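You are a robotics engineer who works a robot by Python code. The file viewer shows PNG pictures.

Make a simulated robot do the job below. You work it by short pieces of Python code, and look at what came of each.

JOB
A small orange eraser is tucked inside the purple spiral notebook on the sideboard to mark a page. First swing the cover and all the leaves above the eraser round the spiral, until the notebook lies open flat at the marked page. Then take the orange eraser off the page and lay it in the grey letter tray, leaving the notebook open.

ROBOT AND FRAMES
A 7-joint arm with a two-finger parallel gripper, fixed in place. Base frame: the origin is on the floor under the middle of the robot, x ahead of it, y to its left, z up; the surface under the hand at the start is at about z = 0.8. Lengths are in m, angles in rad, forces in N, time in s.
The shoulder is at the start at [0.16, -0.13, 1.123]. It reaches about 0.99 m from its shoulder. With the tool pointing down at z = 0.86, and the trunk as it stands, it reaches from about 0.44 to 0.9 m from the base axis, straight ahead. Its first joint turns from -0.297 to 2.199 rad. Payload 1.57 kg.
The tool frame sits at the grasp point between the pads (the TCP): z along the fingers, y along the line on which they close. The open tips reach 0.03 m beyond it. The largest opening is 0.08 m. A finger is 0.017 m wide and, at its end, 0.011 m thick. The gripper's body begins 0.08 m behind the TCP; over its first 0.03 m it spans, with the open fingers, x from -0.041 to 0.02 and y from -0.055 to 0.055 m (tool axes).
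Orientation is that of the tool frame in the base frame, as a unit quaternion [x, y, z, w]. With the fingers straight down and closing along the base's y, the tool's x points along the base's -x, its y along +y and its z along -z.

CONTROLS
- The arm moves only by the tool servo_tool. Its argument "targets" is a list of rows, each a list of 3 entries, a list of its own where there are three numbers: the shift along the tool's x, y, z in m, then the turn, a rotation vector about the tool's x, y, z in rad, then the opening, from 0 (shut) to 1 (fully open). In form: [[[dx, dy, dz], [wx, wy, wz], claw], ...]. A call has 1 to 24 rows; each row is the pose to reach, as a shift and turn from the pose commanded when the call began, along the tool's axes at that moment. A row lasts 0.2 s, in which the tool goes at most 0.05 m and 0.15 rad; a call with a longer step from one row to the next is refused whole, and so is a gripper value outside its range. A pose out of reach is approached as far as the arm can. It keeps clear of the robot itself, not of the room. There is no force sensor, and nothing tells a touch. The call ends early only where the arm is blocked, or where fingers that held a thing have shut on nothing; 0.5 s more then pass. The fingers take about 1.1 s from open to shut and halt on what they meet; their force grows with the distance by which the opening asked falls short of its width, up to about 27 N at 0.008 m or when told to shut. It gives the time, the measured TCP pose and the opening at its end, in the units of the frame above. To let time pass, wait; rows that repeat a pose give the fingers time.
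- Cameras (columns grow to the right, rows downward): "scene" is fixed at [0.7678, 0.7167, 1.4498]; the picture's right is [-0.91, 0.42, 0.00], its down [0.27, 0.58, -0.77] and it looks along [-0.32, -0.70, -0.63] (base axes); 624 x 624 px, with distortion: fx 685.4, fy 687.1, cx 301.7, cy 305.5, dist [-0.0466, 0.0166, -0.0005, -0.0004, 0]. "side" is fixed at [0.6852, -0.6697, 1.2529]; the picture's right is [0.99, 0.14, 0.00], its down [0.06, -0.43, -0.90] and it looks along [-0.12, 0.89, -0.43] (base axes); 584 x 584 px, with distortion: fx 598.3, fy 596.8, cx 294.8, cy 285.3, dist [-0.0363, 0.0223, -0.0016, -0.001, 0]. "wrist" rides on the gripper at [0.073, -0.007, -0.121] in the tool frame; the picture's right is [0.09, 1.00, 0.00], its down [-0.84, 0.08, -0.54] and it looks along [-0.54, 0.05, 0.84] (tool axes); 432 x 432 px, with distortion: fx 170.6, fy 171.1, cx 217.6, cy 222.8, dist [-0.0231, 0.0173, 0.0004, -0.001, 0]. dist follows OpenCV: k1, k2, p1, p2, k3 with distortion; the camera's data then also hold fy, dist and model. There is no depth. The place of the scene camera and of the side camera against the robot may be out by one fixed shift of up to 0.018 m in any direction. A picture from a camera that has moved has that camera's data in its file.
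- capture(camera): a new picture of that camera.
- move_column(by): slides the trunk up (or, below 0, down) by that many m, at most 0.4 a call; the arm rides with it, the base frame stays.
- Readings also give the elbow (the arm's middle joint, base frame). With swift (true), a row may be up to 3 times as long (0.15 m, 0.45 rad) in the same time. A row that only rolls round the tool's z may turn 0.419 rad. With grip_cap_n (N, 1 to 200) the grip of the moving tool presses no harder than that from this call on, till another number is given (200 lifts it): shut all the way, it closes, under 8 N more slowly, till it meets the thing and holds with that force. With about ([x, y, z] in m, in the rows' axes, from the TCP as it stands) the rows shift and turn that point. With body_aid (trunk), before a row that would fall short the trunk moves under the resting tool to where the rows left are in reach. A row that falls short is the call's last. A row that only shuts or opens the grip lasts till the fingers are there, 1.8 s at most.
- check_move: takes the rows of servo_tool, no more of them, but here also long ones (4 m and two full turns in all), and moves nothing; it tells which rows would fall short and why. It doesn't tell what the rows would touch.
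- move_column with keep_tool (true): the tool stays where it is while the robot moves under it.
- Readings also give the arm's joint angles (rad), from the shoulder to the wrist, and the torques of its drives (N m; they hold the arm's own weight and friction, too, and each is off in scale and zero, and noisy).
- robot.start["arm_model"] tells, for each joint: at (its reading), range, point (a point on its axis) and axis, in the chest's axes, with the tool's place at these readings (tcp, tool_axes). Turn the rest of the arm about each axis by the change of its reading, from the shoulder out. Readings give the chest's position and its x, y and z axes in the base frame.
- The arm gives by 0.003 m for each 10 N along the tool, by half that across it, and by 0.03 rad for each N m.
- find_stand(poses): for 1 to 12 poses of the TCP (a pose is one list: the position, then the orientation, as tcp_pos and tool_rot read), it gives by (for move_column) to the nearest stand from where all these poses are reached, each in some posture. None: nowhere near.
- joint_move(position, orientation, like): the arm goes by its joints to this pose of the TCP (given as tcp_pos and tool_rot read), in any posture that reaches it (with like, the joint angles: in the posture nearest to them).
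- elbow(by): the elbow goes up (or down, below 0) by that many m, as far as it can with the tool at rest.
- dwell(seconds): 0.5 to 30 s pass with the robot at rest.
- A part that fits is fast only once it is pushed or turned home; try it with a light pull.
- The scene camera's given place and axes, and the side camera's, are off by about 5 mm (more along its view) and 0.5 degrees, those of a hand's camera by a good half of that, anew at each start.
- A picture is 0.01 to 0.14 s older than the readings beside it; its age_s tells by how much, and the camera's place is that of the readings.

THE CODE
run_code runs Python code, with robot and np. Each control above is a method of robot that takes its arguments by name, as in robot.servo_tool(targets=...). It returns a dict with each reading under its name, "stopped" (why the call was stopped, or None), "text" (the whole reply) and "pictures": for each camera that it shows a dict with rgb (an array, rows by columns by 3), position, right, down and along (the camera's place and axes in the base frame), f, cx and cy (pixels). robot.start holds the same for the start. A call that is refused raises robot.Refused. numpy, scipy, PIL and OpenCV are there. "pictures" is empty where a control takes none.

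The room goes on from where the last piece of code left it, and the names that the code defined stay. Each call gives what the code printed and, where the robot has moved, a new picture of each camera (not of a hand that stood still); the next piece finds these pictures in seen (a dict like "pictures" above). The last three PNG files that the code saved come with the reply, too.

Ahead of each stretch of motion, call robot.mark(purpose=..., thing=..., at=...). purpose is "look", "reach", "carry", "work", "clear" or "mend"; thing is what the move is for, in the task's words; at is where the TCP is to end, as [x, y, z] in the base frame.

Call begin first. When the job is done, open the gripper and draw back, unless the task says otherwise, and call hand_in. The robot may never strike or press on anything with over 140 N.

Request:
begin()

```text
The code runs in /workdir/runs/start0.
time_s: 0.0
tcp_pos: [0.8281, -0.1961, 0.9604]
tool_rot: [0.0, 1.0, 0.0, 0.0]
gripper_width: 0.0799
joint angles: [0.058, 0.918, -0.079, 1.192, 0.073, 1.033, -0.143]
joint torques: [-1.22, -27.98, -5.3, -9.08, 0.7, 0.33, -0.14]
elbow: [0.5032, -0.1528, 1.3373]
trunk travel left (down, up): [-0.698, 0.092]
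chest position: [0.1613, 0.0006, 1.121]
chest axes: [[1.0, 0.0, -0.0007], [0.0, 1.0, -0.0001], [0.0007, 0.0001, 1.0]]
at 0 s; pictures: scene, wrist, side
```

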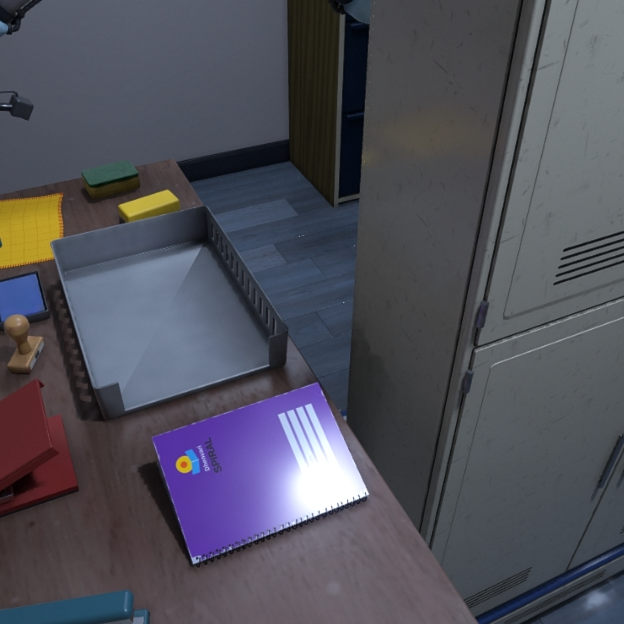

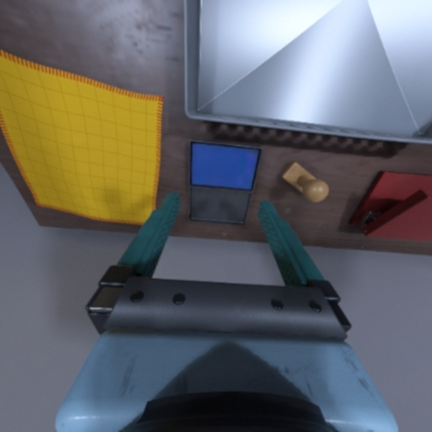

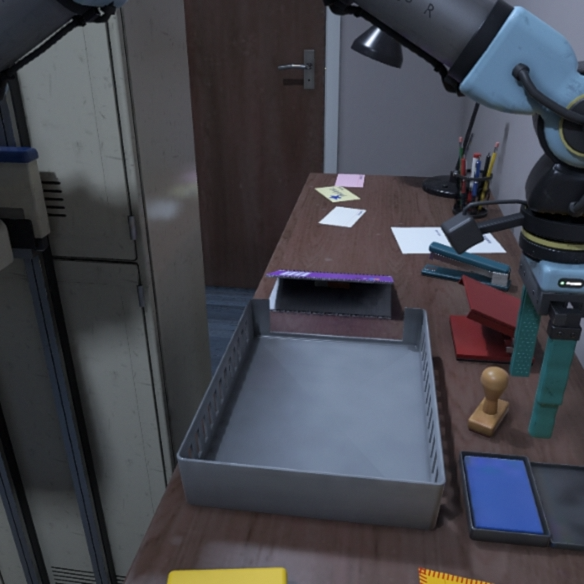

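```python
import cv2, os
from PIL import Image
from scipy.spatial.transform import Rotation as Rot
S=robot.start
print(S.keys())
print(S['arm_model'])
P=S['pictures']
for k,v in P.items():
    print(k,{a:b for a,b in v.items() if a!='rgb'})
def crop(p,box,sc,name,gamma=1.0):
    im=p['rgb'] if isinstance(p,dict) else p
    x0,y0,x1,y1=box
    c=im[y0:y1,x0:x1]
    c=(255*(c/255.)**gamma).astype(np.uint8)
    c=cv2.resize(c,None,fx=sc,fy=sc,interpolation=cv2.INTER_CUBIC)
    Image.fromarray(c).save(name)
crop(P['scene'],(130,360,390,590),4,'a.png')
crop(P['side'],(250,240,430,350),6,'b.png',0.6)
```

```text
dict_keys(['stopped', 'text', 'time_s', 'tcp_pos', 'tool_rot', 'gripper_width', 'joint angles', 'joint torques', 'elbow', 'trunk travel left (down, up)', 'chest position', 'chest axes', 'pictures', 'arm_model'])
{'at': [0.05777, 0.91874, -0.07924, 1.19258, 0.07295, 1.03271, -0.14329], 'range': [[-0.2618, 2.16421], [-0.31416, 2.70526], [-2.56563, 2.56563], [0.03491, 2.56563], [-2.86234, 2.86234], [-2.00713, 2.00713], [-3.00197, 3.00197]], 'point': [[-0.0007, -0.1301, -0.0995], [-0.0008, -0.1301, 0.0005], [0.0951, -0.1357, 0.0739], [0.3421, -0.1531, 0.2142], [0.4594, -0.1672, 0.1892], [0.666, -0.197, 0.0649], [0.666, -0.1971, -0.0051]], 'axis': [[0.0007, 0.0001, -1.0], [0.0578, 0.9983, 0.0002], [0.7931, -0.046, 0.6073], [0.1057, 0.9924, -0.0628], [0.8503, -0.1229, -0.5118], [0.143, 0.9897, -0.0001], [0.0008, -0.0003, -1.0]], 'slides': [False, False, False, False, False, False, False], 'tcp': [0.6661, -0.1971, -0.1601], 'tool_axes': [[-1.0, 0.0001, -0.0008], [0.0001, 1.0, -0.0003], [0.0008, -0.0003, -1.0]]}
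scene {'position': array([0.7678, 0.7167, 1.4498]), 'right': array([-0.908,  0.419,  0.   ]), 'down': array([ 0.2656,  0.5756, -0.7734]), 'along': array([-0.3241, -0.7022, -0.6339]), 'f': 685.4, 'cx': 301.7, 'cy': 305.5, 'fy': 687.1, 'dist': array([-0.0466,  0.0166, -0.0005, -0.0004,  0.    ]), 'model': 'radial', 'age_s': 0.103}
wrist {'position': array([ 0.7551, -0.2021,  1.0806]), 'right': array([-9.110e-02,  9.959e-01, -7.000e-04]), 'down': array([0.8368, 0.0769, 0.5421]), 'along': array([ 0.5399,  0.0487, -0.8403]), 'f': 170.6, 'cx': 217.6, 'cy': 222.8, 'fy': 171.1, 'dist': array([-0.0231,  0.0173,  0.0004, -0.001 ,  0.    ]), 'model': 'radial', 'age_s': 0.046}
side {'position': array([ 0.6852, -0.6697,  1.2529]), 'right': array([0.9904, 0.1381, 0.    ]), 'down': array([ 0.0599, -0.4297, -0.901 ]), 'along': array([-0.1244,  0.8923, -0.4339]), 'f': 598.3, 'cx': 294.8, 'cy': 285.3, 'fy': 596.8, 'dist': array([-0.0363,  0.0223, -0.0016, -0.001 ,  0.    ]), 'model': 'radial', 'age_s': 0.06}
at 0 s; pictures: a.png, b.png
```

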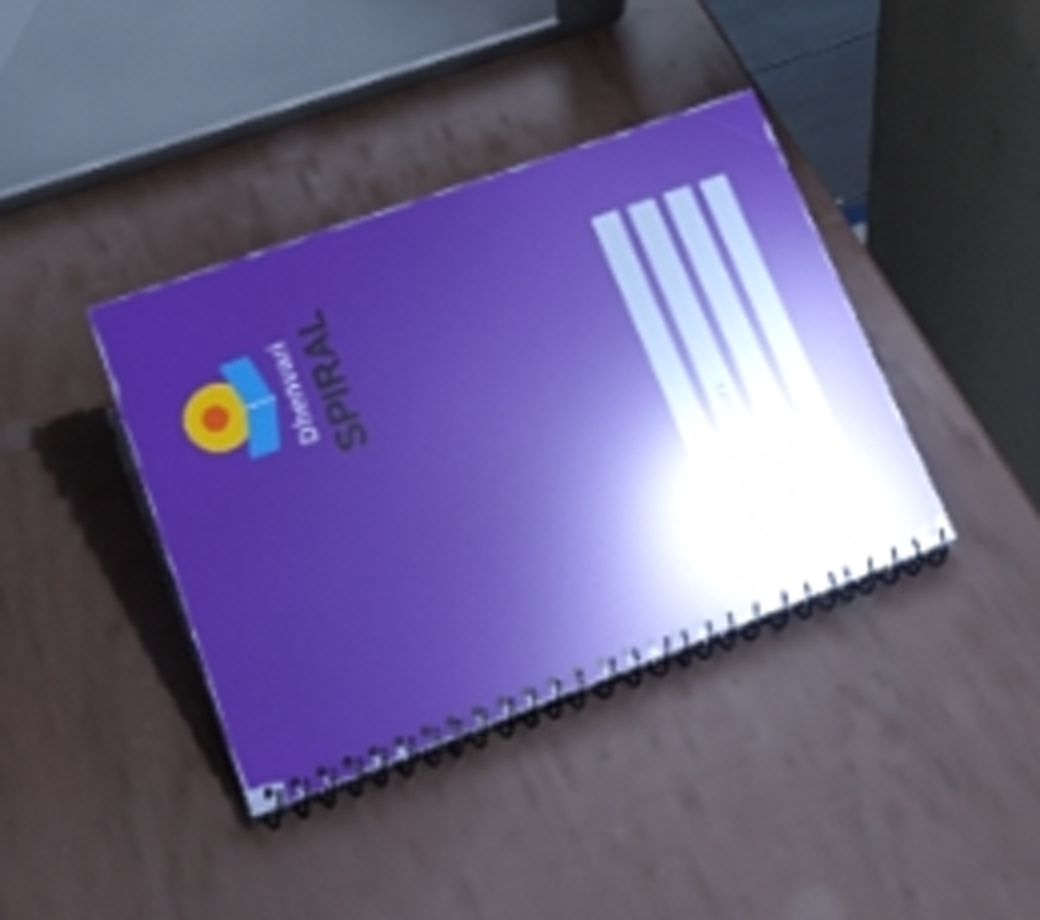

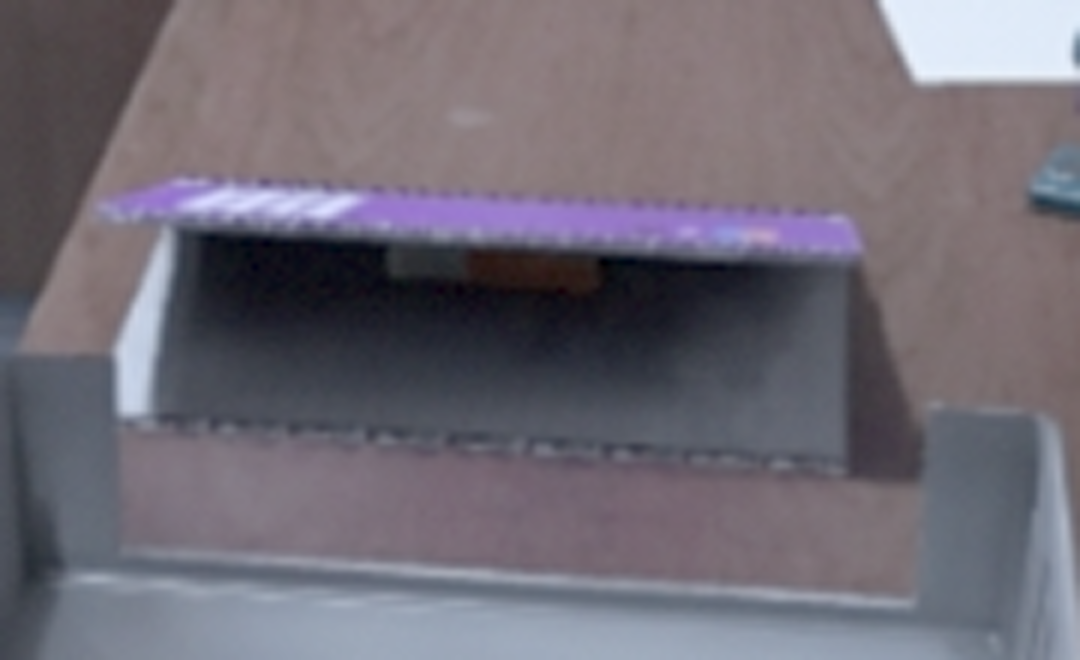

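```python
np.set_printoptions(precision=4,suppress=True)
def avg(cam,n=8):
    ps=[robot.capture(camera=cam)['pictures'][cam] for _ in range(n)]
    p=dict(ps[-1]); p['rgb']=np.mean([q['rgb'].astype(float) for q in ps],0)
    return p
def K(p): return np.array([[p['f'],0,p['cx']],[0,p.get('fy',p['f']),p['cy']],[0,0,1.]])
def Rm(p): return np.array([p['right'],p['down'],p['along']])
def ray(p,uv):
    n=cv2.undistortPoints(np.array([[uv]],float),K(p),np.array(p['dist']))[0,0]
    d=Rm(p).T@np.array([n[0],n[1],1.]); return np.array(p['position']),d/np.linalg.norm(d)
def onz(p,uv,z):
    o,d=ray(p,uv); return o+d*(z-o[2])/d[2]
def proj(p,X):
    X=np.atleast_2d(X).astype(float); c=(X-p['position'])@Rm(p).T
    return cv2.projectPoints(c,np.zeros(3),np.zeros(3),K(p),np.array(p['dist']))[0][:,0]
def tri(*obs):
    A=np.zeros((3,3));b=np.zeros(3);rs=[]
    for p,uv in obs:
        o,d=ray(p,uv);M=np.eye(3)-np.outer(d,d);A+=M;b+=M@o;rs.append((o,M))
    X=np.linalg.solve(A,b); return X,np.array([np.linalg.norm(M@(X-o)) for o,M in rs])
def unc(box,sc,uv): return (box[0]+(uv[0]+.5)/sc-.5, box[1]+(uv[1]+.5)/sc-.5)
sc0=avg('scene');sd0=avg('side');wr0=avg('wrist')
A=lambda u,v:unc((130,360),4,(u,v)); B=lambda u,v:unc((250,240),6,(u,v))
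for n,a,b in [('free +x',A(88,308),B(862,252)),('free -x',A(752,90),B(97,208)),('spine +x',A(251,818),B(848,216)),('spine -x',A(956,538),B(178,180))]:
    print(n,*tri((sc0,a),(sd0,b)))
crop(sd0,(255,255,405,335),8,'b.png',0.5)
crop(sc0,(30,180,310,440),4,'a.png',0.8)
crop(sd0,(165,280,465,540),4,'c.png',0.8)
```

```text
free +x [0.7164 0.1927 0.8508] [0.005 0.005]
free -x [0.5117 0.1962 0.8509] [0.0058 0.0058]
spine +x [0.7177 0.3295 0.7986] [0.0043 0.0043]
spine -x [0.5118 0.3315 0.7985] [0.005 0.005]
at 0 s; pictures: b.png, a.png, c.png
```

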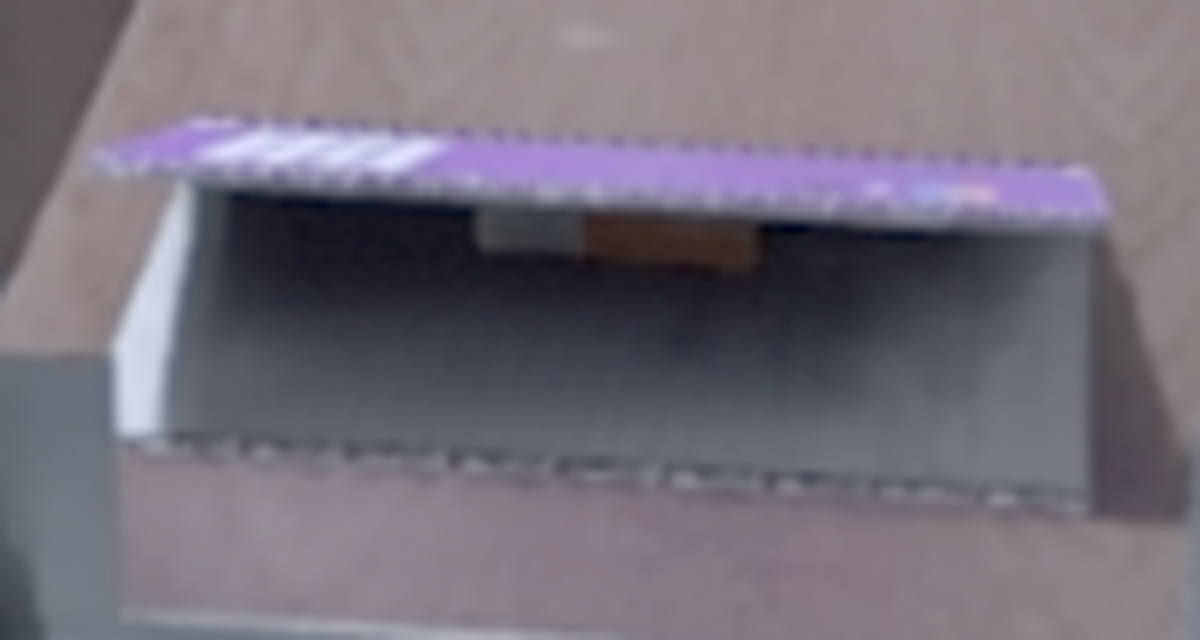

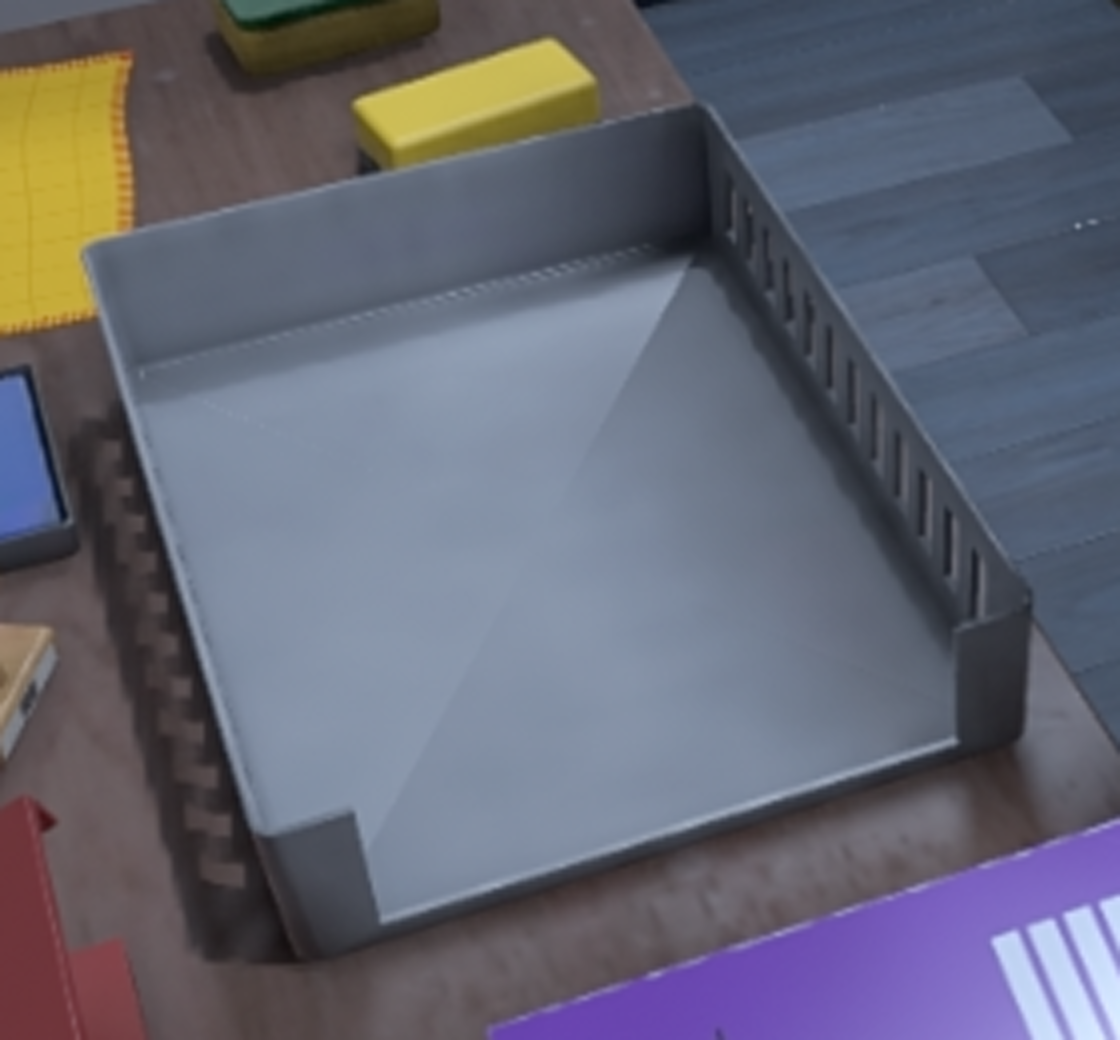

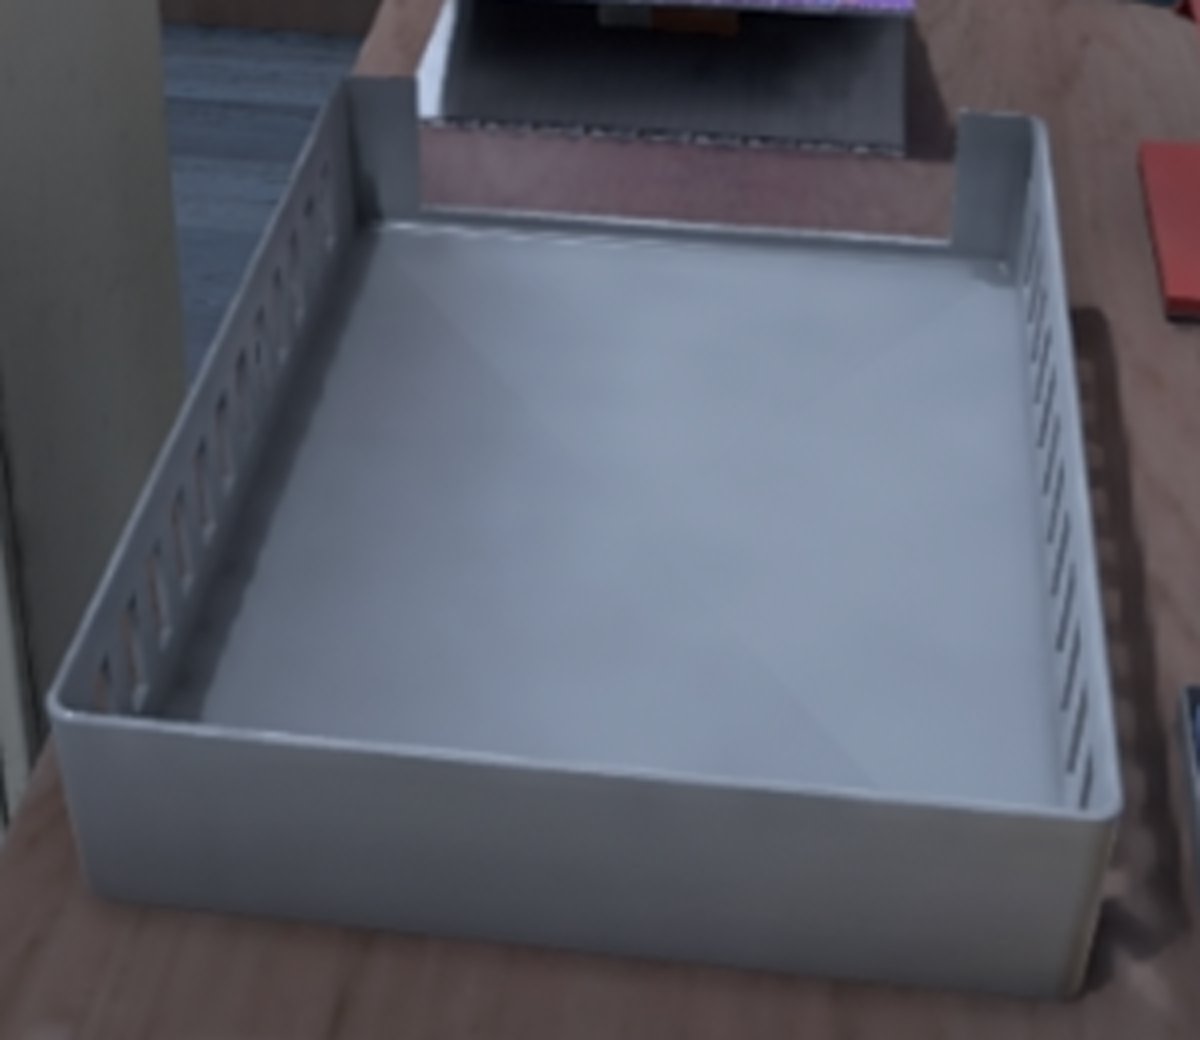

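```python
crop(wr0,(130,70,432,260),4,'a.png',0.8)
crop(sd0,(410,260,584,584),4,'b.png',0.7)
crop(sc0,(0,180,140,530),4,'c.png',0.7)
```

```text
at 0 s; pictures: a.png, b.png, c.png
```

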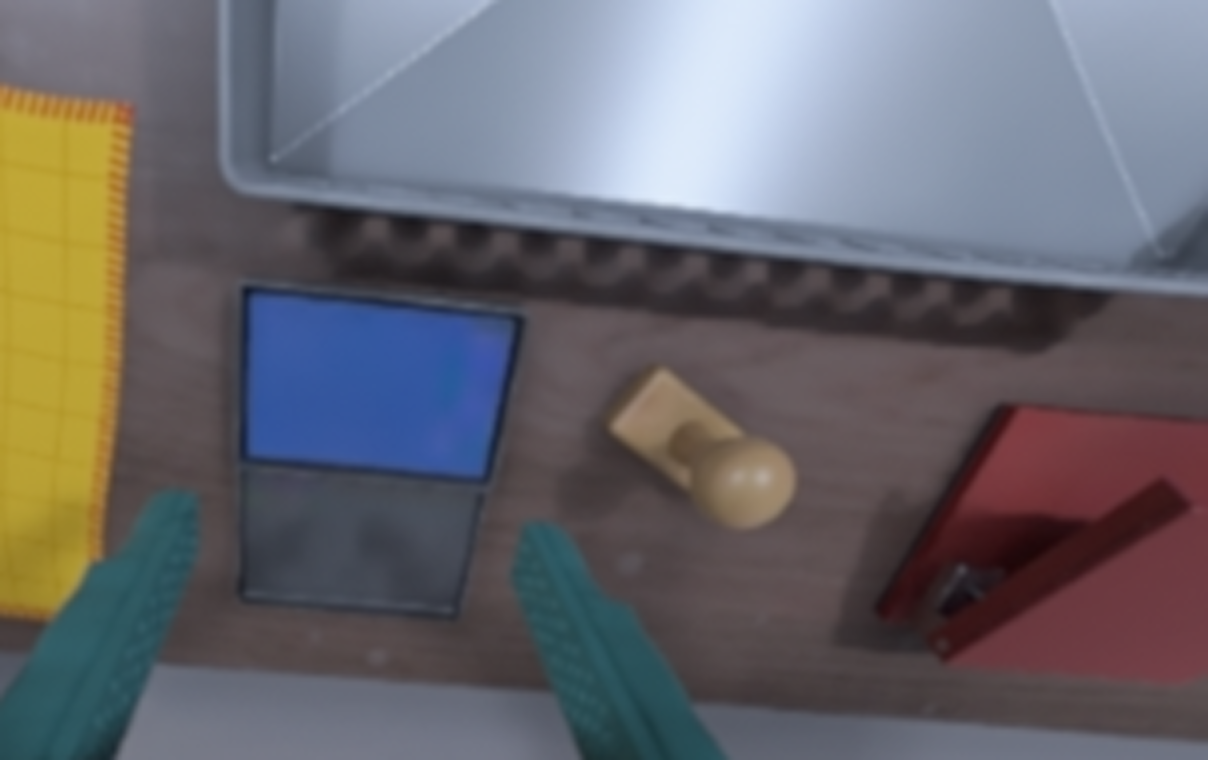

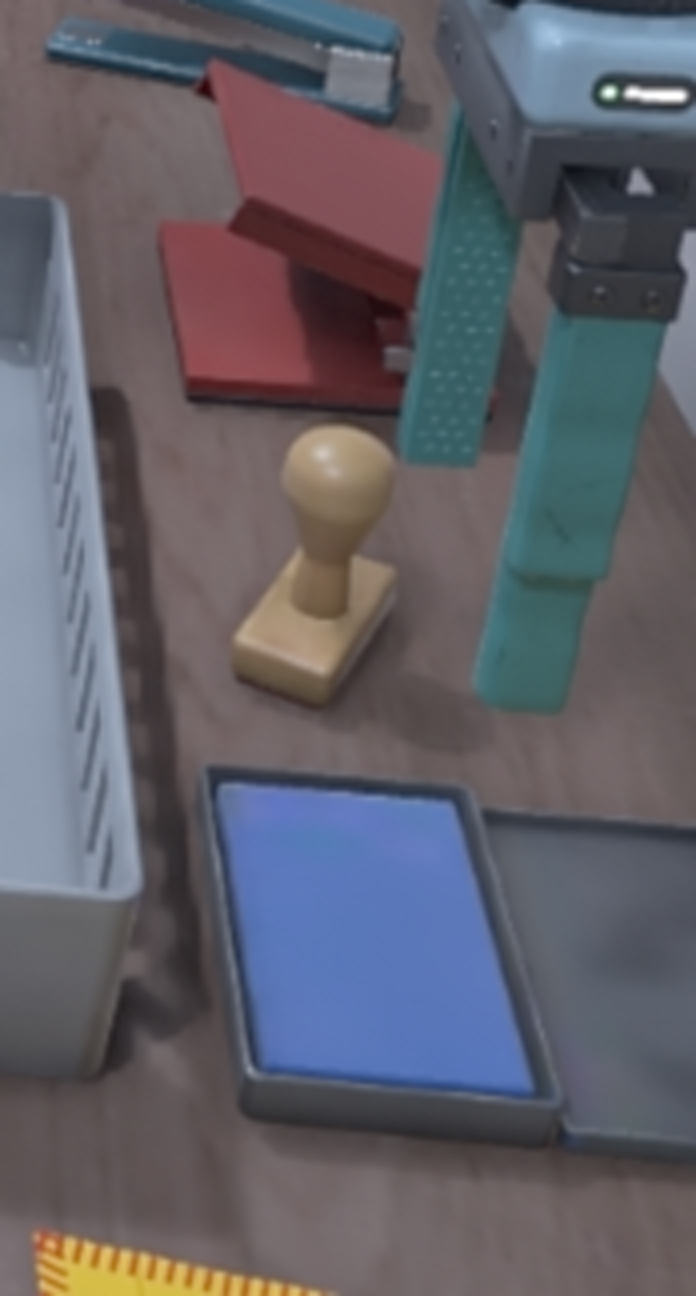

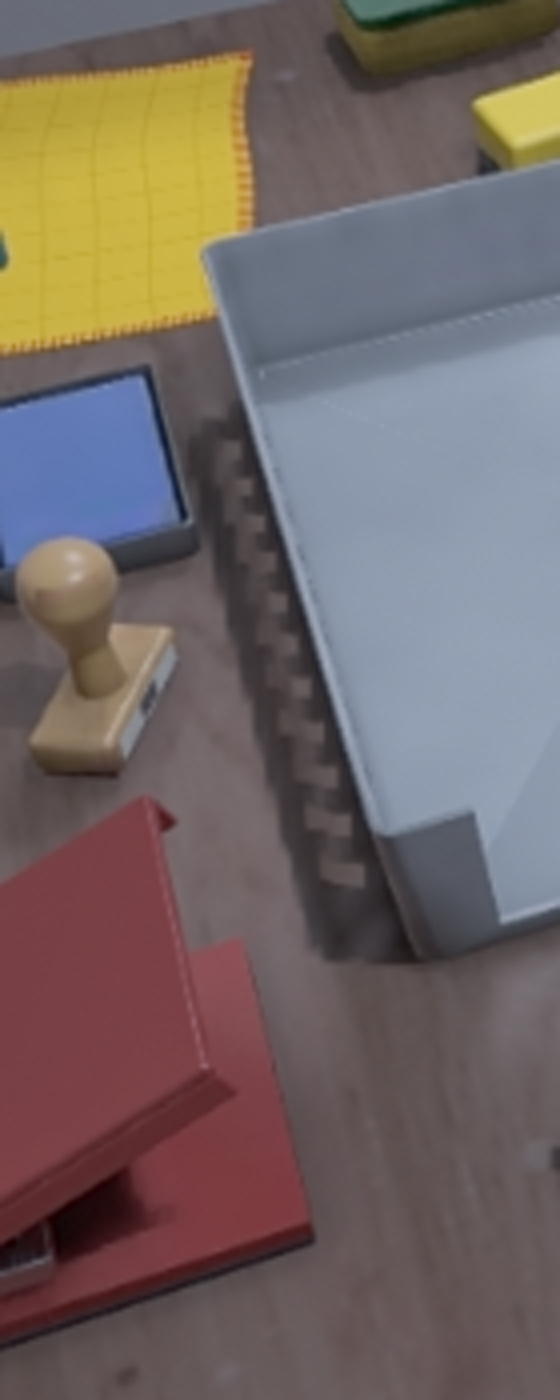

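```python
from scipy.optimize import least_squares
W=lambda u,v:unc((130,70),4,(u,v)); D2=lambda u,v:unc((410,260),4,(u,v)); C2=lambda u,v:unc((0,180),4,(u,v))
C1=lambda u,v:unc((30,180),4,(u,v)); D1=lambda u,v:unc((165,280),4,(u,v))
cams={'sc':sc0,'sd':sd0,'w0':wr0}
obs={
'free+':{'sc':A(88,308),'sd':B(862,252)},'free-':{'sc':A(752,90),'sd':B(97,208)},
'spine+':{'sc':A(251,818),'sd':B(848,216)},'spine-':{'sc':A(956,538),'sd':B(178,180)},
'knob':{'sc':C2(68,586),'sd':D2(339,478),'w0':W(744,483)},
'pad1':{'sc':C2(150,367),'sd':D2(243,1075),'w0':W(242,283)},
'pad2':{'sc':C2(192,522),'sd':D2(203,767),'w0':W(527,314)},
'pad3':{'sd':D2(470,786),'w0':W(489,483)},
'pad4':{'sd':D2(561,1103),'w0':W(242,461)},
'cloth':{'sd':D2(34,1230),'w0':W(134,104)},
'punchb1':{'sc':C2(241,939),'sd':D2(185,378),'w0':W(1016,407)},
'punchb2':{'sc':C2(311,1221),'sd':D2(160,223)},
'puncht1':{'sc':C2(148,797),'sd':D2(247,200),'w0':W(1189,506)},
'puncht2':{'sc':C2(208,1070),'sd':D2(213,60)},
'puncht3':{'sc':C2(177,821),'sd':D2(228,229),'w0':W(1163,479)},
'tr_bk+':{'sc':C1(88,248),'sd':D1(1113,814),'w0':W(231,184)},
'tr_bk-':{'sc':C1(703,103),'sd':D1(53,711)},
'tr_post+t':{'sc':C1(354,811),'sd':D1(960,111)},
'tr_post+b':{'sc':C1(381,920),'sd':D1(950,241)},
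'tr_post-t':{'sc':C1(956,629),'sd':D1(416,76)},
'tr_post-b':{'sc':C1(956,739),'sd':D1(421,207)},
'tr_fl':{'sc':C1(141,376),'w0':W(272,160)},
'tipL':{'sd':D2(437,465)},'tipR':{'sd':D2(520,711)},
}
del obs['tr_fl']
t0=np.array(S['tcp_pos'])
known={'tipL':(t0+[0,0.040,-0.03],[.001,.001,.001]),'tipR':(t0+[0,-0.049,-0.03],[.001,.002,.001])}
def corr(p,x,kind):
    q=dict(p)
    if kind=='w':
        R=Rm(p); q['position']=p['position']+R.T@x[:3]; R2=Rot.from_rotvec(x[3:]).as_matrix()@R
    else:
        q['position']=p['position']+x[:3]; R2=Rot.from_rotvec(x[3:]).as_matrix()@Rm(p)
    q['right'],q['down'],q['along']=R2; return q
def BA(verbose=True):
    names=list(obs)
    X0=[known[n][0] if n in known else tri(*[(cams[c],uv) for c,uv in obs[n].items()])[0] for n in names]
    def cc(x):
        o={}
        for c,p in cams.items():
            if c=='sc': o[c]=corr(p,np.r_[x[0:3]+x[18:21],x[3:6]],'f')
            elif c=='sd': o[c]=corr(p,np.r_[x[6:9]+x[18:21],x[9:12]],'f')
            else: o[c]=corr(p,x[12:18],'w')
        return o
    sig=np.r_[[.005]*3,[.008]*3,[.005]*3,[.008]*3,[.0025]*3,[.005]*3,[.009]*3]
    def f(x):
        o=cc(x); r=[x[:21]/sig]; X=x[21:].reshape(-1,3)
        for n,Xn in zip(names,X):
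            for c,uv in obs[n].items(): r.append((proj(o[c],Xn)[0]-uv)/0.6)
            if n in known: r.append((Xn-known[n][0])/known[n][1])
        return np.concatenate(r)
    s=least_squares(f,np.r_[np.zeros(21),np.ravel(X0)],loss='soft_l1',f_scale=2,x_scale=0.005)
    o=cc(s.x); X=dict(zip(names,s.x[21:].reshape(-1,3)))
    sd=np.sqrt(np.diag(np.linalg.inv(s.jac.T@s.jac)))[21:].reshape(-1,3)
    if verbose:
        print(s.x[:21].reshape(-1,3),s.cost)
        for n,e in zip(names,sd): print(n,X[n],e,{c:np.round(proj(o[c],X[n])[0]-uv,1).tolist() for c,uv in obs[n].items()})
    return o,X,s.x[:21]
CC,X,cx_=BA()
for z in (0.79,0.795,0.80,0.805):
    print(z,'tray foot',onz(CC['sd'],D1(1075,995),z),onz(CC['sc'],C1(305,958),z),'bottom corner',onz(CC['sd'],unc((255,255),8,(1090,515)),z), 'eraser',onz(CC['sd'],unc((255,255),8,(478,250)),z),onz(CC['sd'],unc((255,255),8,(755,272)),z))
```

```text
[[ 0.0024 -0.0011 -0.0006]
 [ 0.0015  0.003   0.0031]
 [-0.0025  0.0037  0.0012]
 [-0.0012  0.0022 -0.0012]
 [ 0.0024  0.     -0.0037]
 [ 0.0012 -0.0025  0.001 ]
 [-0.0001  0.0085  0.0019]] 13.69225717395382
free+ [0.7164 0.2041 0.8548] [0.0019 0.0037 0.0026] {'sc': [-0.0, 0.0], 'sd': [-0.0, -0.0]}
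free- [0.5121 0.2048 0.8549] [0.0025 0.0039 0.003 ] {'sc': [-0.3, 0.2], 'sd': [-0.5, -0.2]}
spine+ [0.7176 0.3402 0.8031] [0.0023 0.0041 0.0031] {'sc': [0.2, -0.1], 'sd': [0.4, 0.1]}
spine- [0.512  0.3399 0.8028] [0.0029 0.0043 0.0034] {'sc': [0.0, -0.0], 'sd': [0.0, 0.0]}
knob [ 0.8318 -0.052   0.8558] [0.0014 0.0029 0.0022] {'sc': [-0.1, 0.1], 'sd': [-0.1, -0.2], 'w0': [-0.2, -0.1]}
pad1 [ 0.7897 -0.2364  0.8088] [0.0014 0.0026 0.0024] {'sc': [0.8, -0.1], 'sd': [1.0, -0.0], 'w0': [0.1, -0.6]}
pad2 [ 0.7904 -0.1302  0.8099] [0.0014 0.0027 0.0023] {'sc': [-0.2, 0.0], 'sd': [0.1, 0.0], 'w0': [0.1, -0.3]}
pad3 [ 0.8601 -0.1311  0.8117] [0.0016 0.003  0.0027] {'sd': [-0.6, 0.2], 'w0': [-0.1, 1.4]}
pad4 [ 0.8605 -0.2362  0.8092] [0.0015 0.0027 0.0025] {'sd': [-0.4, 0.1], 'w0': [-0.1, 1.0]}
cloth [ 0.74   -0.2754  0.7956] [0.0014 0.0027 0.0026] {'sd': [-0.0, -0.0], 'w0': [-0.0, 0.0]}
punchb1 [0.8072 0.0792 0.8055] [0.0016 0.0033 0.0024] {'sc': [0.4, -0.1], 'sd': [0.6, 0.3], 'w0': [0.3, 0.0]}
punchb2 [0.8075 0.195  0.8057] [0.0019 0.0036 0.0026] {'sc': [-0.2, 0.0], 'sd': [-0.3, 0.0]}
puncht1 [0.8193 0.0826 0.8764] [0.0015 0.0033 0.0022] {'sc': [0.1, 0.0], 'sd': [0.1, -0.2], 'w0': [-0.1, -0.0]}
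puncht2 [0.8194 0.1943 0.8776] [0.0018 0.0037 0.0024] {'sc': [-0.2, 0.0], 'sd': [-0.3, 0.0]}
puncht3 [0.8142 0.0829 0.8644] [0.0015 0.0033 0.0022] {'sc': [-0.3, 0.0], 'sd': [-0.1, -0.1], 'w0': [-0.0, -0.3]}
tr_bk+ [ 0.7583 -0.2331  0.8583] [0.0013 0.0026 0.0022] {'sc': [-0.4, -0.0], 'sd': [0.0, 0.1], 'w0': [0.1, -0.2]}
tr_bk- [ 0.5085 -0.2336  0.8591] [0.0022 0.0031 0.0027] {'sc': [-0.2, 0.1], 'sd': [-0.1, -0.1]}
tr_post+t [0.7317 0.1098 0.8592] [0.0017 0.0034 0.0024] {'sc': [0.1, -0.0], 'sd': [0.1, 0.0]}
tr_post+b [0.7316 0.1065 0.8073] [0.0018 0.0034 0.0025] {'sc': [-0.2, 0.0], 'sd': [-0.2, -0.0]}
tr_post-t [0.5357 0.1096 0.8596] [0.0022 0.0036 0.0027] {'sc': [0.4, -0.2], 'sd': [0.5, 0.2]}
tr_post-b [0.5364 0.1058 0.8068] [0.0023 0.0036 0.0029] {'sc': [-0.0, 0.0], 'sd': [-0.0, -0.0]}
tipL [ 0.8283 -0.1562  0.9303] [0.0008 0.001  0.0009] {'sd': [-0.1, -0.1]}
tipR [ 0.8282 -0.2463  0.9301] [0.0008 0.0016 0.0009] {'sd': [-0.0, -0.1]}
0.79 tray foot [ 0.7573 -0.2236  0.79  ] [0.7562 0.0959 0.79  ] bottom corner [0.717  0.1999 0.79  ] eraser [0.5812 0.306  0.79  ] [0.6435 0.3031 0.79  ]
0.795 tray foot [ 0.7565 -0.2283  0.795 ] [0.7563 0.1006 0.795 ] bottom corner [0.7167 0.1907 0.795 ] eraser [0.5823 0.2957 0.795 ] [0.6439 0.2927 0.795 ]
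0.8 tray foot [ 0.7557 -0.2329  0.8   ] [0.7564 0.1054 0.8   ] bottom corner [0.7163 0.1815 0.8   ] eraser [0.5834 0.2853 0.8   ] [0.6444 0.2824 0.8   ]
0.805 tray foot [ 0.7549 -0.2376  0.805 ] [0.7565 0.1101 0.805 ] bottom corner [0.7159 0.1723 0.805 ] eraser [0.5845 0.275  0.805 ] [0.6448 0.2721 0.805 ]
at 0 s; pictures: none, as the robot has not moved
```

```python
def draw(p,pts,name,sc=2,gamma=0.7,box=None):
    im=p['rgb']; 
    if box is None: box=(0,0,im.shape[1],im.shape[0])
    c=(255*(im[box[1]:box[3],box[0]:box[2]]/255.)**gamma).astype(np.uint8)
    c=cv2.resize(c,None,fx=sc,fy=sc,interpolation=cv2.INTER_CUBIC)
    for n,x in pts.items():
        u=(proj(p,x)-box[:2]+.5)*sc-.5
        if np.abs(u).max()>1e4: continue
        if len(u)>1: cv2.polylines(c,[u.round().astype(np.int32)],False,(0,255,0),1)
        else:
            cv2.circle(c,tuple(u[0].round().astype(int).tolist()),3,(255,0,0),-1); cv2.putText(c,n,tuple((u[0]+5).astype(int).tolist()),0,0.45,(255,255,0),1)
    Image.fromarray(c).save(name)
pts={'sh':[0.16,-0.13,1.123],'el':S['elbow'],'chest':S['chest position'],'base':[0,0,0],'tcp':S['tcp_pos'],
'open':[[0.512,0.335,0.797],[0.512,0.48,0.797],[0.718,0.48,0.797],[0.718,0.335,0.797]]}
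draw(CC['sc'],pts,'a.png');draw(CC['sd'],pts,'b.png')
for uv in [(470,622),(622,562),(347,420),(335,205),(290,160)]: print(uv,onz(CC['sc'],uv,0))
for uv in [(177,161),(478,622)]: print('table edge',onz(CC['sc'],uv,0.796))
print('stapler',tri((CC['sc'],(131,593)),(CC['sd'],(431,246))))
```

```text
(470, 622) [0.1513 0.2435 0.    ]
(622, 562) [-0.2513  0.2767  0.    ]
(347, 420) [ 0.1296 -0.3748  0.    ]
(335, 205) [-0.3523 -1.4081  0.    ]
(290, 160) [-0.3423 -1.8387  0.    ]
table edge [ 0.4781 -0.5247  0.796 ]
table edge [0.4837 0.5104 0.796 ]
stapler (array([0.784 , 0.3732, 0.8514]), array([0.0019, 0.0019]))
at 0 s; pictures: a.png, b.png
```

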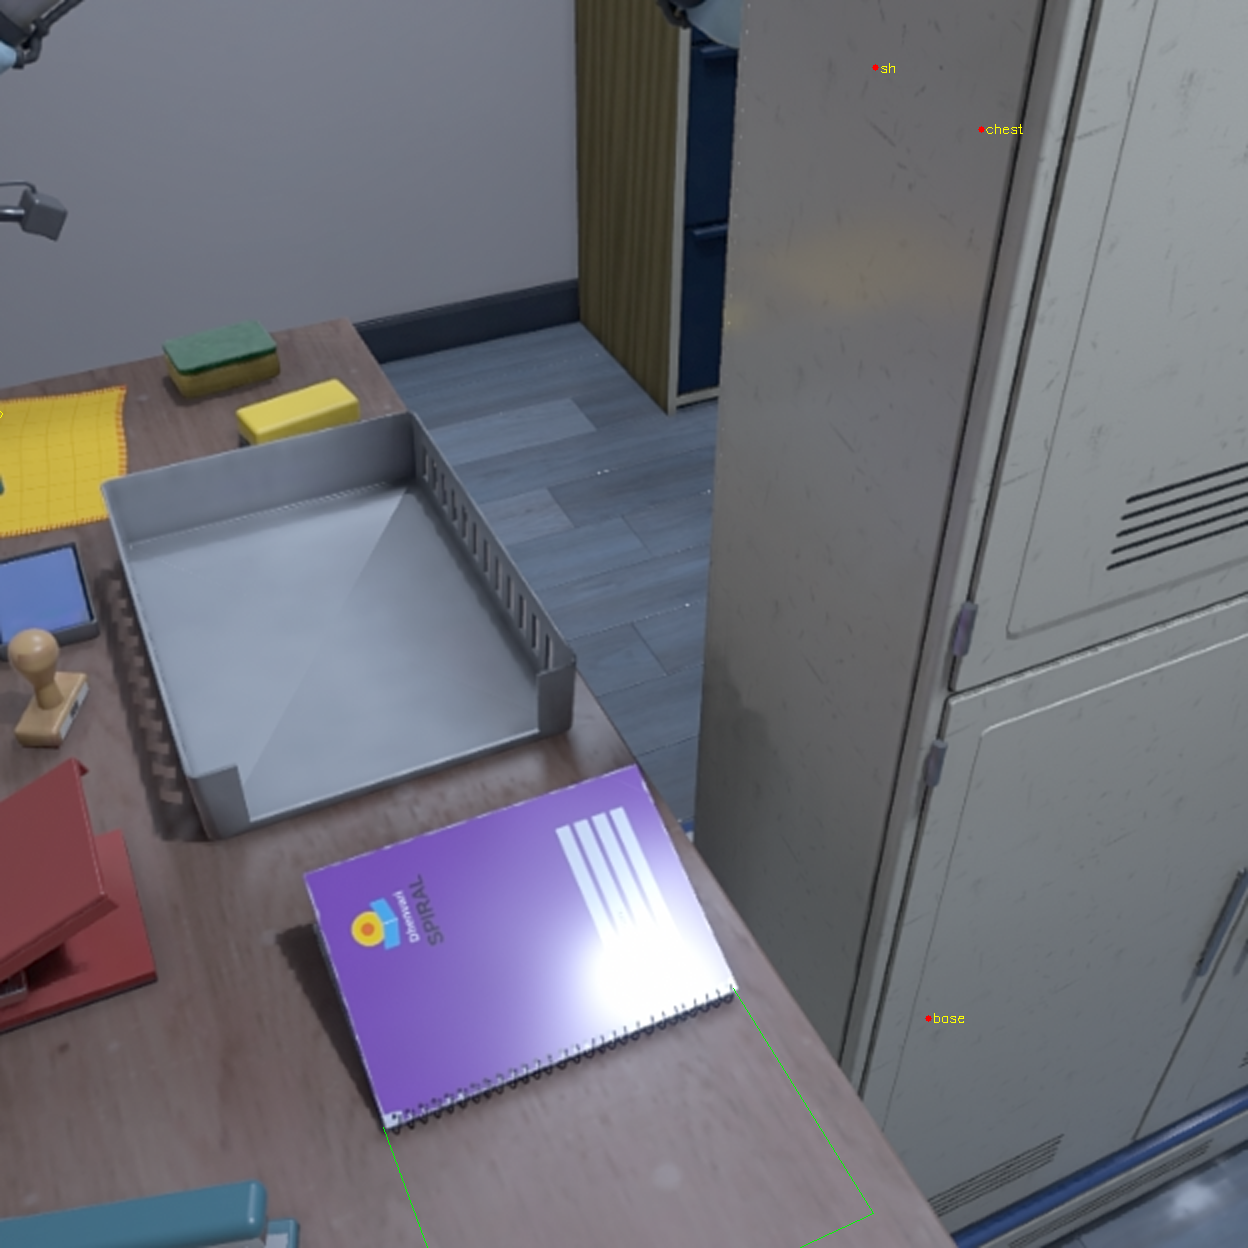

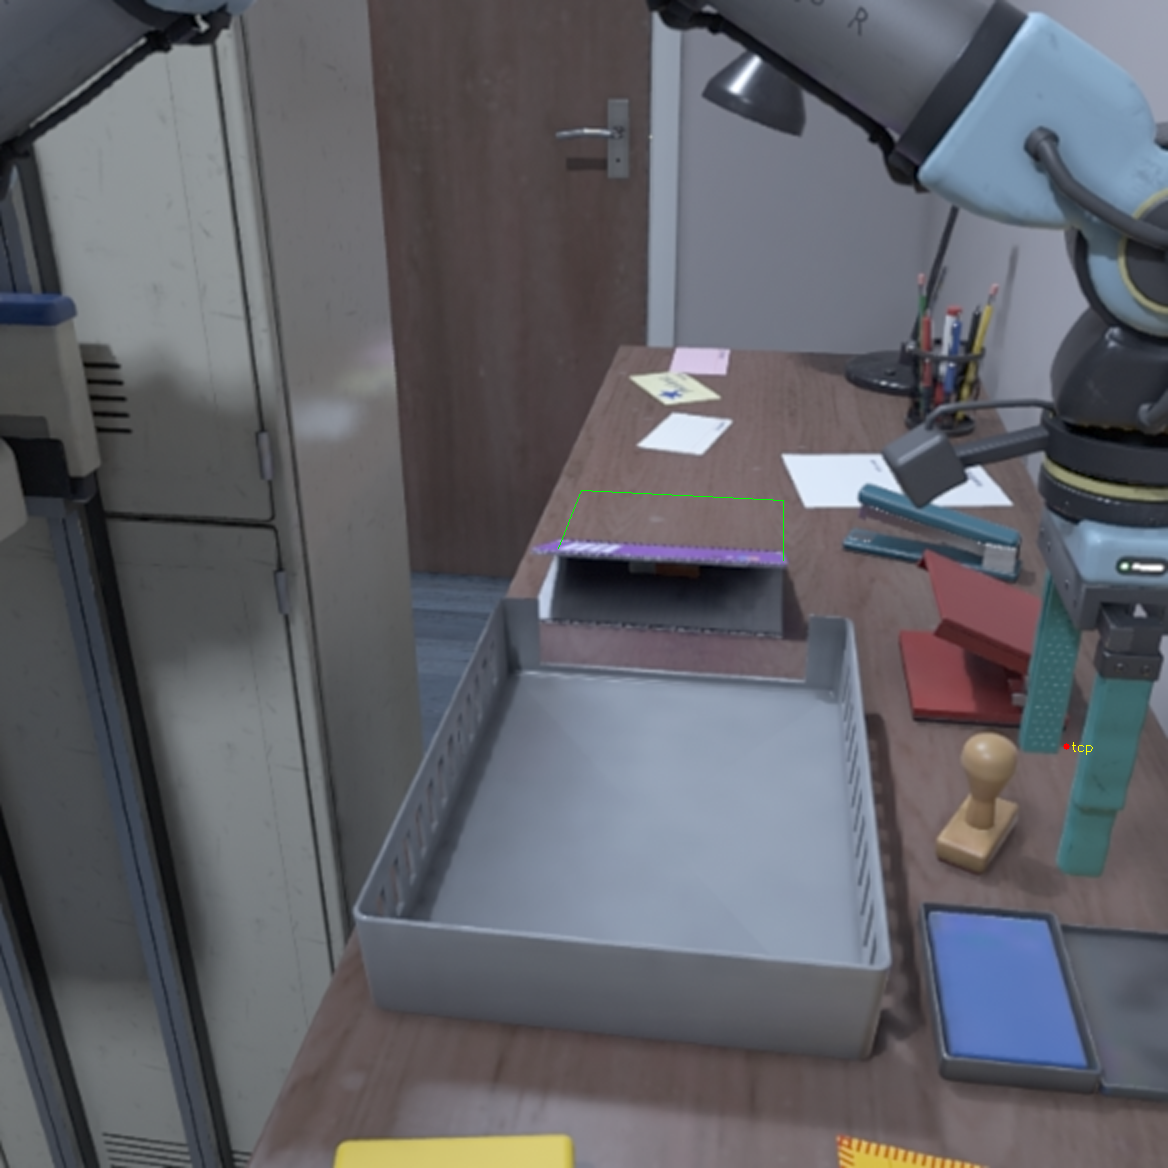

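```python
def vline(a,b):
    (o1,d1),(o2,d2)=ray(CC['sc'],a),ray(CC['sd'],b)
    t=np.linalg.solve(np.c_[d1[:2],-d2[:2]],(o2-o1)[:2]); return (o1+d1*t[0])[:2]
print('locker corners',vline((359,200),(143,250)),vline((476,300),(200,230)))
cmd=[np.array(S['tcp_pos']),Rot.from_quat(S['tool_rot'])]
def Ra(al,yaw=0):
    return Rot.from_euler('z',yaw,degrees=True)*Rot.from_euler('x',90-al,degrees=True)*Rot.from_quat([0,1,0,0])
def rows(poses):
    p0,R0=cmd
    return [[R0.inv().apply(np.array(p)-p0).tolist(),(R0.inv()*R).as_rotvec().tolist(),float(np.clip(g/0.08,0,1))] for p,R,g in poses]
def go(poses,**kw):
    r=robot.servo_tool(targets=rows(poses),**kw)
    print(r['text'])
    if r['stopped'] is None and np.linalg.norm(np.array(r['tcp_pos'])-poses[-1][0])<0.004:
        cmd[:]=[np.array(poses[-1][0]),poses[-1][1]]
    else:
        cmd[:]=[np.array(r['tcp_pos']),Rot.from_quat(r['tool_rot'])]; print('RESYNC')
    print('err',np.array(r['tcp_pos'])-poses[-1][0],(Rot.from_quat(r['tool_rot'])*poses[-1][1].inv()).as_rotvec())
    return r
H=np.array([0,0.335,0.802]); L=0.141
er=lambda t:np.array([0,-np.cos(np.radians(t)),np.sin(np.radians(t))])
et=lambda t:np.array([0,np.sin(np.radians(t)),np.cos(np.radians(t))])
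for xg in (0.615,0.58):
  for wy in (0.30,0.32,0.34,0.355):
    ps=[([0.70,0.0,0.96],Ra(55),0.05),(H+[0.615,0,0]+er(21)*(L+.06),Ra(28),0.03)]
    als=[]
    for th in (21,35,50,65,80,90,100,110,120,130,140,150):
        p=H+[xg,0,0]+er(th)*L
        al=min(max(th,28),np.degrees(np.arccos((p[1]-wy)/0.225)),85); als.append(round(al))
        ps.append((p,Ra(al),0.03))
    ps.append(([0.613,0.296,0.90],Ra(90),0.04));ps.append(([0.613,0.296,0.832],Ra(90),0.04))
    print(xg,wy,als,robot.check_move(targets=rows(ps))['text'])
```

```text
locker corners [0.3781 0.0463] [0.3785 0.3   ]
0.615 0.3 [28, 35, 50, 65, 80, 81, 75, 68, 62, 56, 51, 46] every row is in reach
0.615 0.32 [28, 35, 50, 65, 80, 85, 80, 74, 68, 62, 57, 52] every row is in reach
0.615 0.34 [28, 35, 50, 65, 80, 85, 85, 79, 73, 68, 63, 59] every row is in reach
0.615 0.355 [28, 35, 50, 65, 80, 85, 85, 83, 77, 72, 67, 63] every row is in reach
0.58 0.3 [28, 35, 50, 65, 80, 81, 75, 68, 62, 56, 51, 46] every row is in reach
0.58 0.32 [28, 35, 50, 65, 80, 85, 80, 74, 68, 62, 57, 52] every row is in reach
0.58 0.34 [28, 35, 50, 65, 80, 85, 85, 79, 73, 68, 63, 59] every row is in reach
0.58 0.355 [28, 35, 50, 65, 80, 85, 85, 83, 77, 72, 67, 63] every row is in reach
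at 0 s; pictures: scene, wrist, side
```

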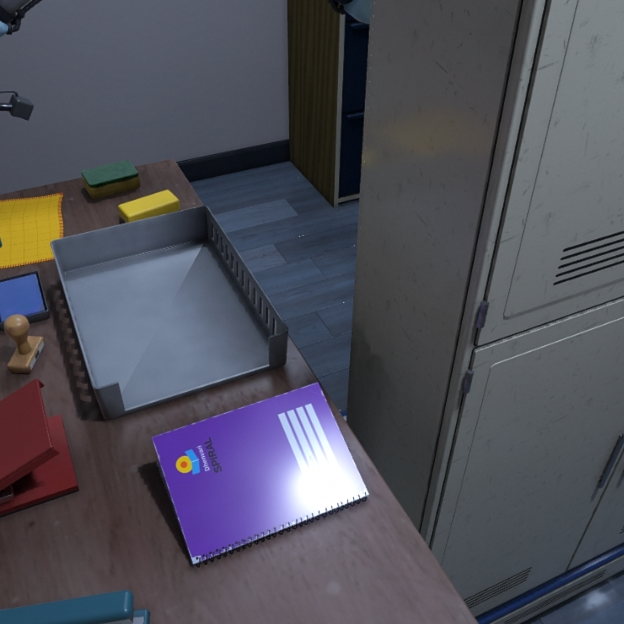

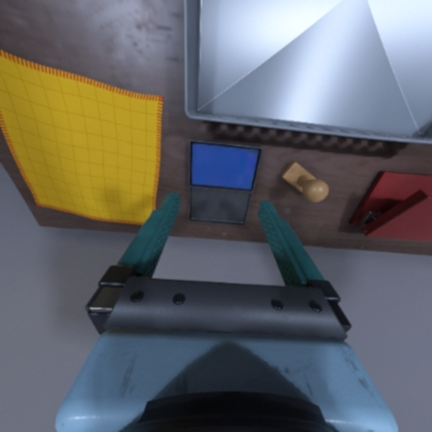

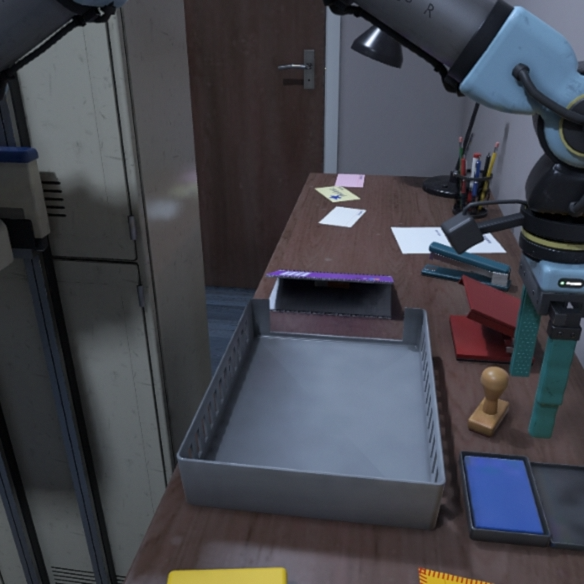

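```python
AM=S['arm_model']; q0=np.array(AM['at']); rng=np.array(AM['range'])
def fk(q,chest=np.array(S['chest position'])):
    R=np.eye(3);t=np.zeros(3);pts=[]
    for i in range(7):
        p=np.array(AM['point'][i]);a=np.array(AM['axis'][i]);pts.append(R@p+t+chest)
        Ri=Rot.from_rotvec(a/np.linalg.norm(a)*(q[i]-q0[i])).as_matrix()
        t=t+R@(p-Ri@p);R=R@Ri
    return R@np.array(AM['tcp'])+t+chest,Rot.from_matrix(R@np.array(AM['tool_axes']).T),np.array(pts)
def ik(p,R,qs,j1=None):
    def f(q):
        a,b,_=fk(q); r=np.r_[(a-p)*100,(b*R.inv()).as_rotvec()*20,(q-qs)*0.05]
        return r if j1 is None else np.r_[r,(q[0]-j1)*20]
    s=least_squares(f,np.clip(qs,rng[:,0]+1e-4,rng[:,1]-1e-4),bounds=(rng[:,0],rng[:,1])); return s.x,np.linalg.norm(fk(s.x)[0]-p)
def clr(pts):
    o=[]
    for a,b in ((1,3),(3,5)):
        s=pts[a]+np.linspace(0,1,30)[:,None]*(pts[b]-pts[a])
        o.append(np.hypot(np.maximum(s[:,0]-0.378,0),np.maximum(np.maximum(0.046-s[:,1],s[:,1]-0.30),0)).min())
    return np.array(o)
ps=[([0.70,0.0,0.96],Ra(55),0.05),(H+[0.615,0,0]+er(21)*(L+.06),Ra(28),0.03)]
for th in (21,35,50,65,80,90,100,110,120,130,140,150):
    p=H+[0.615,0,0]+er(th)*L
    ps.append((p,Ra(min(max(th,28),np.degrees(np.arccos((p[1]-0.345)/0.225)),80)),0.03))
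ps.append(([0.613,0.296,0.90],Ra(90),0.04));ps.append(([0.613,0.296,0.832],Ra(90),0.04))
q=q0
for p,R,g in ps:
    q,e=ik(np.array(p),R,q); q2,e2=ik(np.array(p),R,q,-0.26)
    print(q.round(2),round(e,4),fk(q)[2][3],clr(fk(q)[2]),'| limit',round(e2,4),clr(fk(q2)[2]))
```

```text
[ 0.27  0.74  0.37  1.78  0.56  0.73 -0.42] 0.0 [ 0.4514 -0.1955  1.395 ] [0.1755 0.2524] | limit 0.0 [0.1253 0.134 ]
[ 0.57  1.32  0.95  1.98  0.64  0.26 -0.77] 0.0 [ 0.5109 -0.3169  1.1981] [0.1755 0.2563] | limit 0.0 [0.1168 0.1527]
[ 0.46  1.42  0.98  1.92  0.65  0.17 -0.78] 0.0 [ 0.534  -0.2799  1.162 ] [0.1755 0.2394] | limit 0.0 [0.1129 0.1559]
[ 0.35  1.23  0.94  1.94  0.71  0.15 -0.66] 0.0 [ 0.5343 -0.2335  1.2365] [0.1755 0.2302] | limit 0.0 [0.1105 0.1387]
[ 0.    0.89  0.63  1.89  0.72  0.26 -0.32] 0.0 [ 0.494  -0.1076  1.3497] [0.1609 0.1776] | limit 0.0 [0.1052 0.1189]
[-0.26  0.8   0.47  1.74  0.08  0.42  0.5 ] 0.0 [ 0.4579 -0.0314  1.3778] [0.0985 0.1103] | limit 0.0 [0.0989 0.1108]
[-0.26  0.94  0.76  1.51 -0.65  0.82  1.18] 0.0 [ 0.4843 -0.0151  1.3355] [0.0931 0.1221] | limit 0.0 [0.0935 0.1226]
[-0.26  1.01  0.86  1.44 -0.76  0.9   1.25] 0.0 [ 0.4961 -0.0091  1.3128] [0.0919 0.1301] | limit 0.0 [0.0923 0.1307]
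[-0.26  1.11  0.99  1.36 -0.9   1.    1.33] 0.0 [ 0.51   -0.0022  1.2809] [0.0906 0.1405] | limit 0.0 [0.091  0.1412]
[-0.26  1.25  1.17  1.28 -1.1   1.13  1.4 ] 0.0 [0.5249 0.0053 1.2346] [0.0892 0.1525] | limit 0.0 [0.0897 0.1532]
[-0.26  1.28  1.18  1.28 -1.12  1.03  1.41] 0.0 [0.5287 0.0056 1.2213] [0.09  0.156] | limit 0.0 [0.0899 0.1559]
[-0.26  1.33  1.19  1.28 -1.15  0.93  1.41] 0.0 [0.5326 0.0058 1.2053] [0.0908 0.1597] | limit 0.0 [0.0901 0.1588]
[-0.26  1.37  1.19  1.28 -1.19  0.83  1.41] 0.0 [0.5359 0.0068 1.1871] [0.0908 0.1627] | limit 0.0 [0.0902 0.1619]
[-0.26  1.42  1.19  1.27 -1.22  0.74  1.41] 0.0 [0.5381 0.0085 1.1675] [0.0902 0.1645] | limit 0.0 [0.0903 0.1646]
[-0.17  1.2   1.08  1.45 -1.11  1.17  1.43] 0.0 [ 0.5318 -0.0313  1.249 ] [0.1141 0.1679] | limit 0.0 [0.0929 0.1402]
[-0.2   1.3   1.02  1.44 -1.18  1.09  1.46] 0.0 [ 0.54   -0.0207  1.2103] [0.1088 0.1729] | limit 0.0 [0.0939 0.1556]
at 0 s; pictures: none, as the robot has not moved
```

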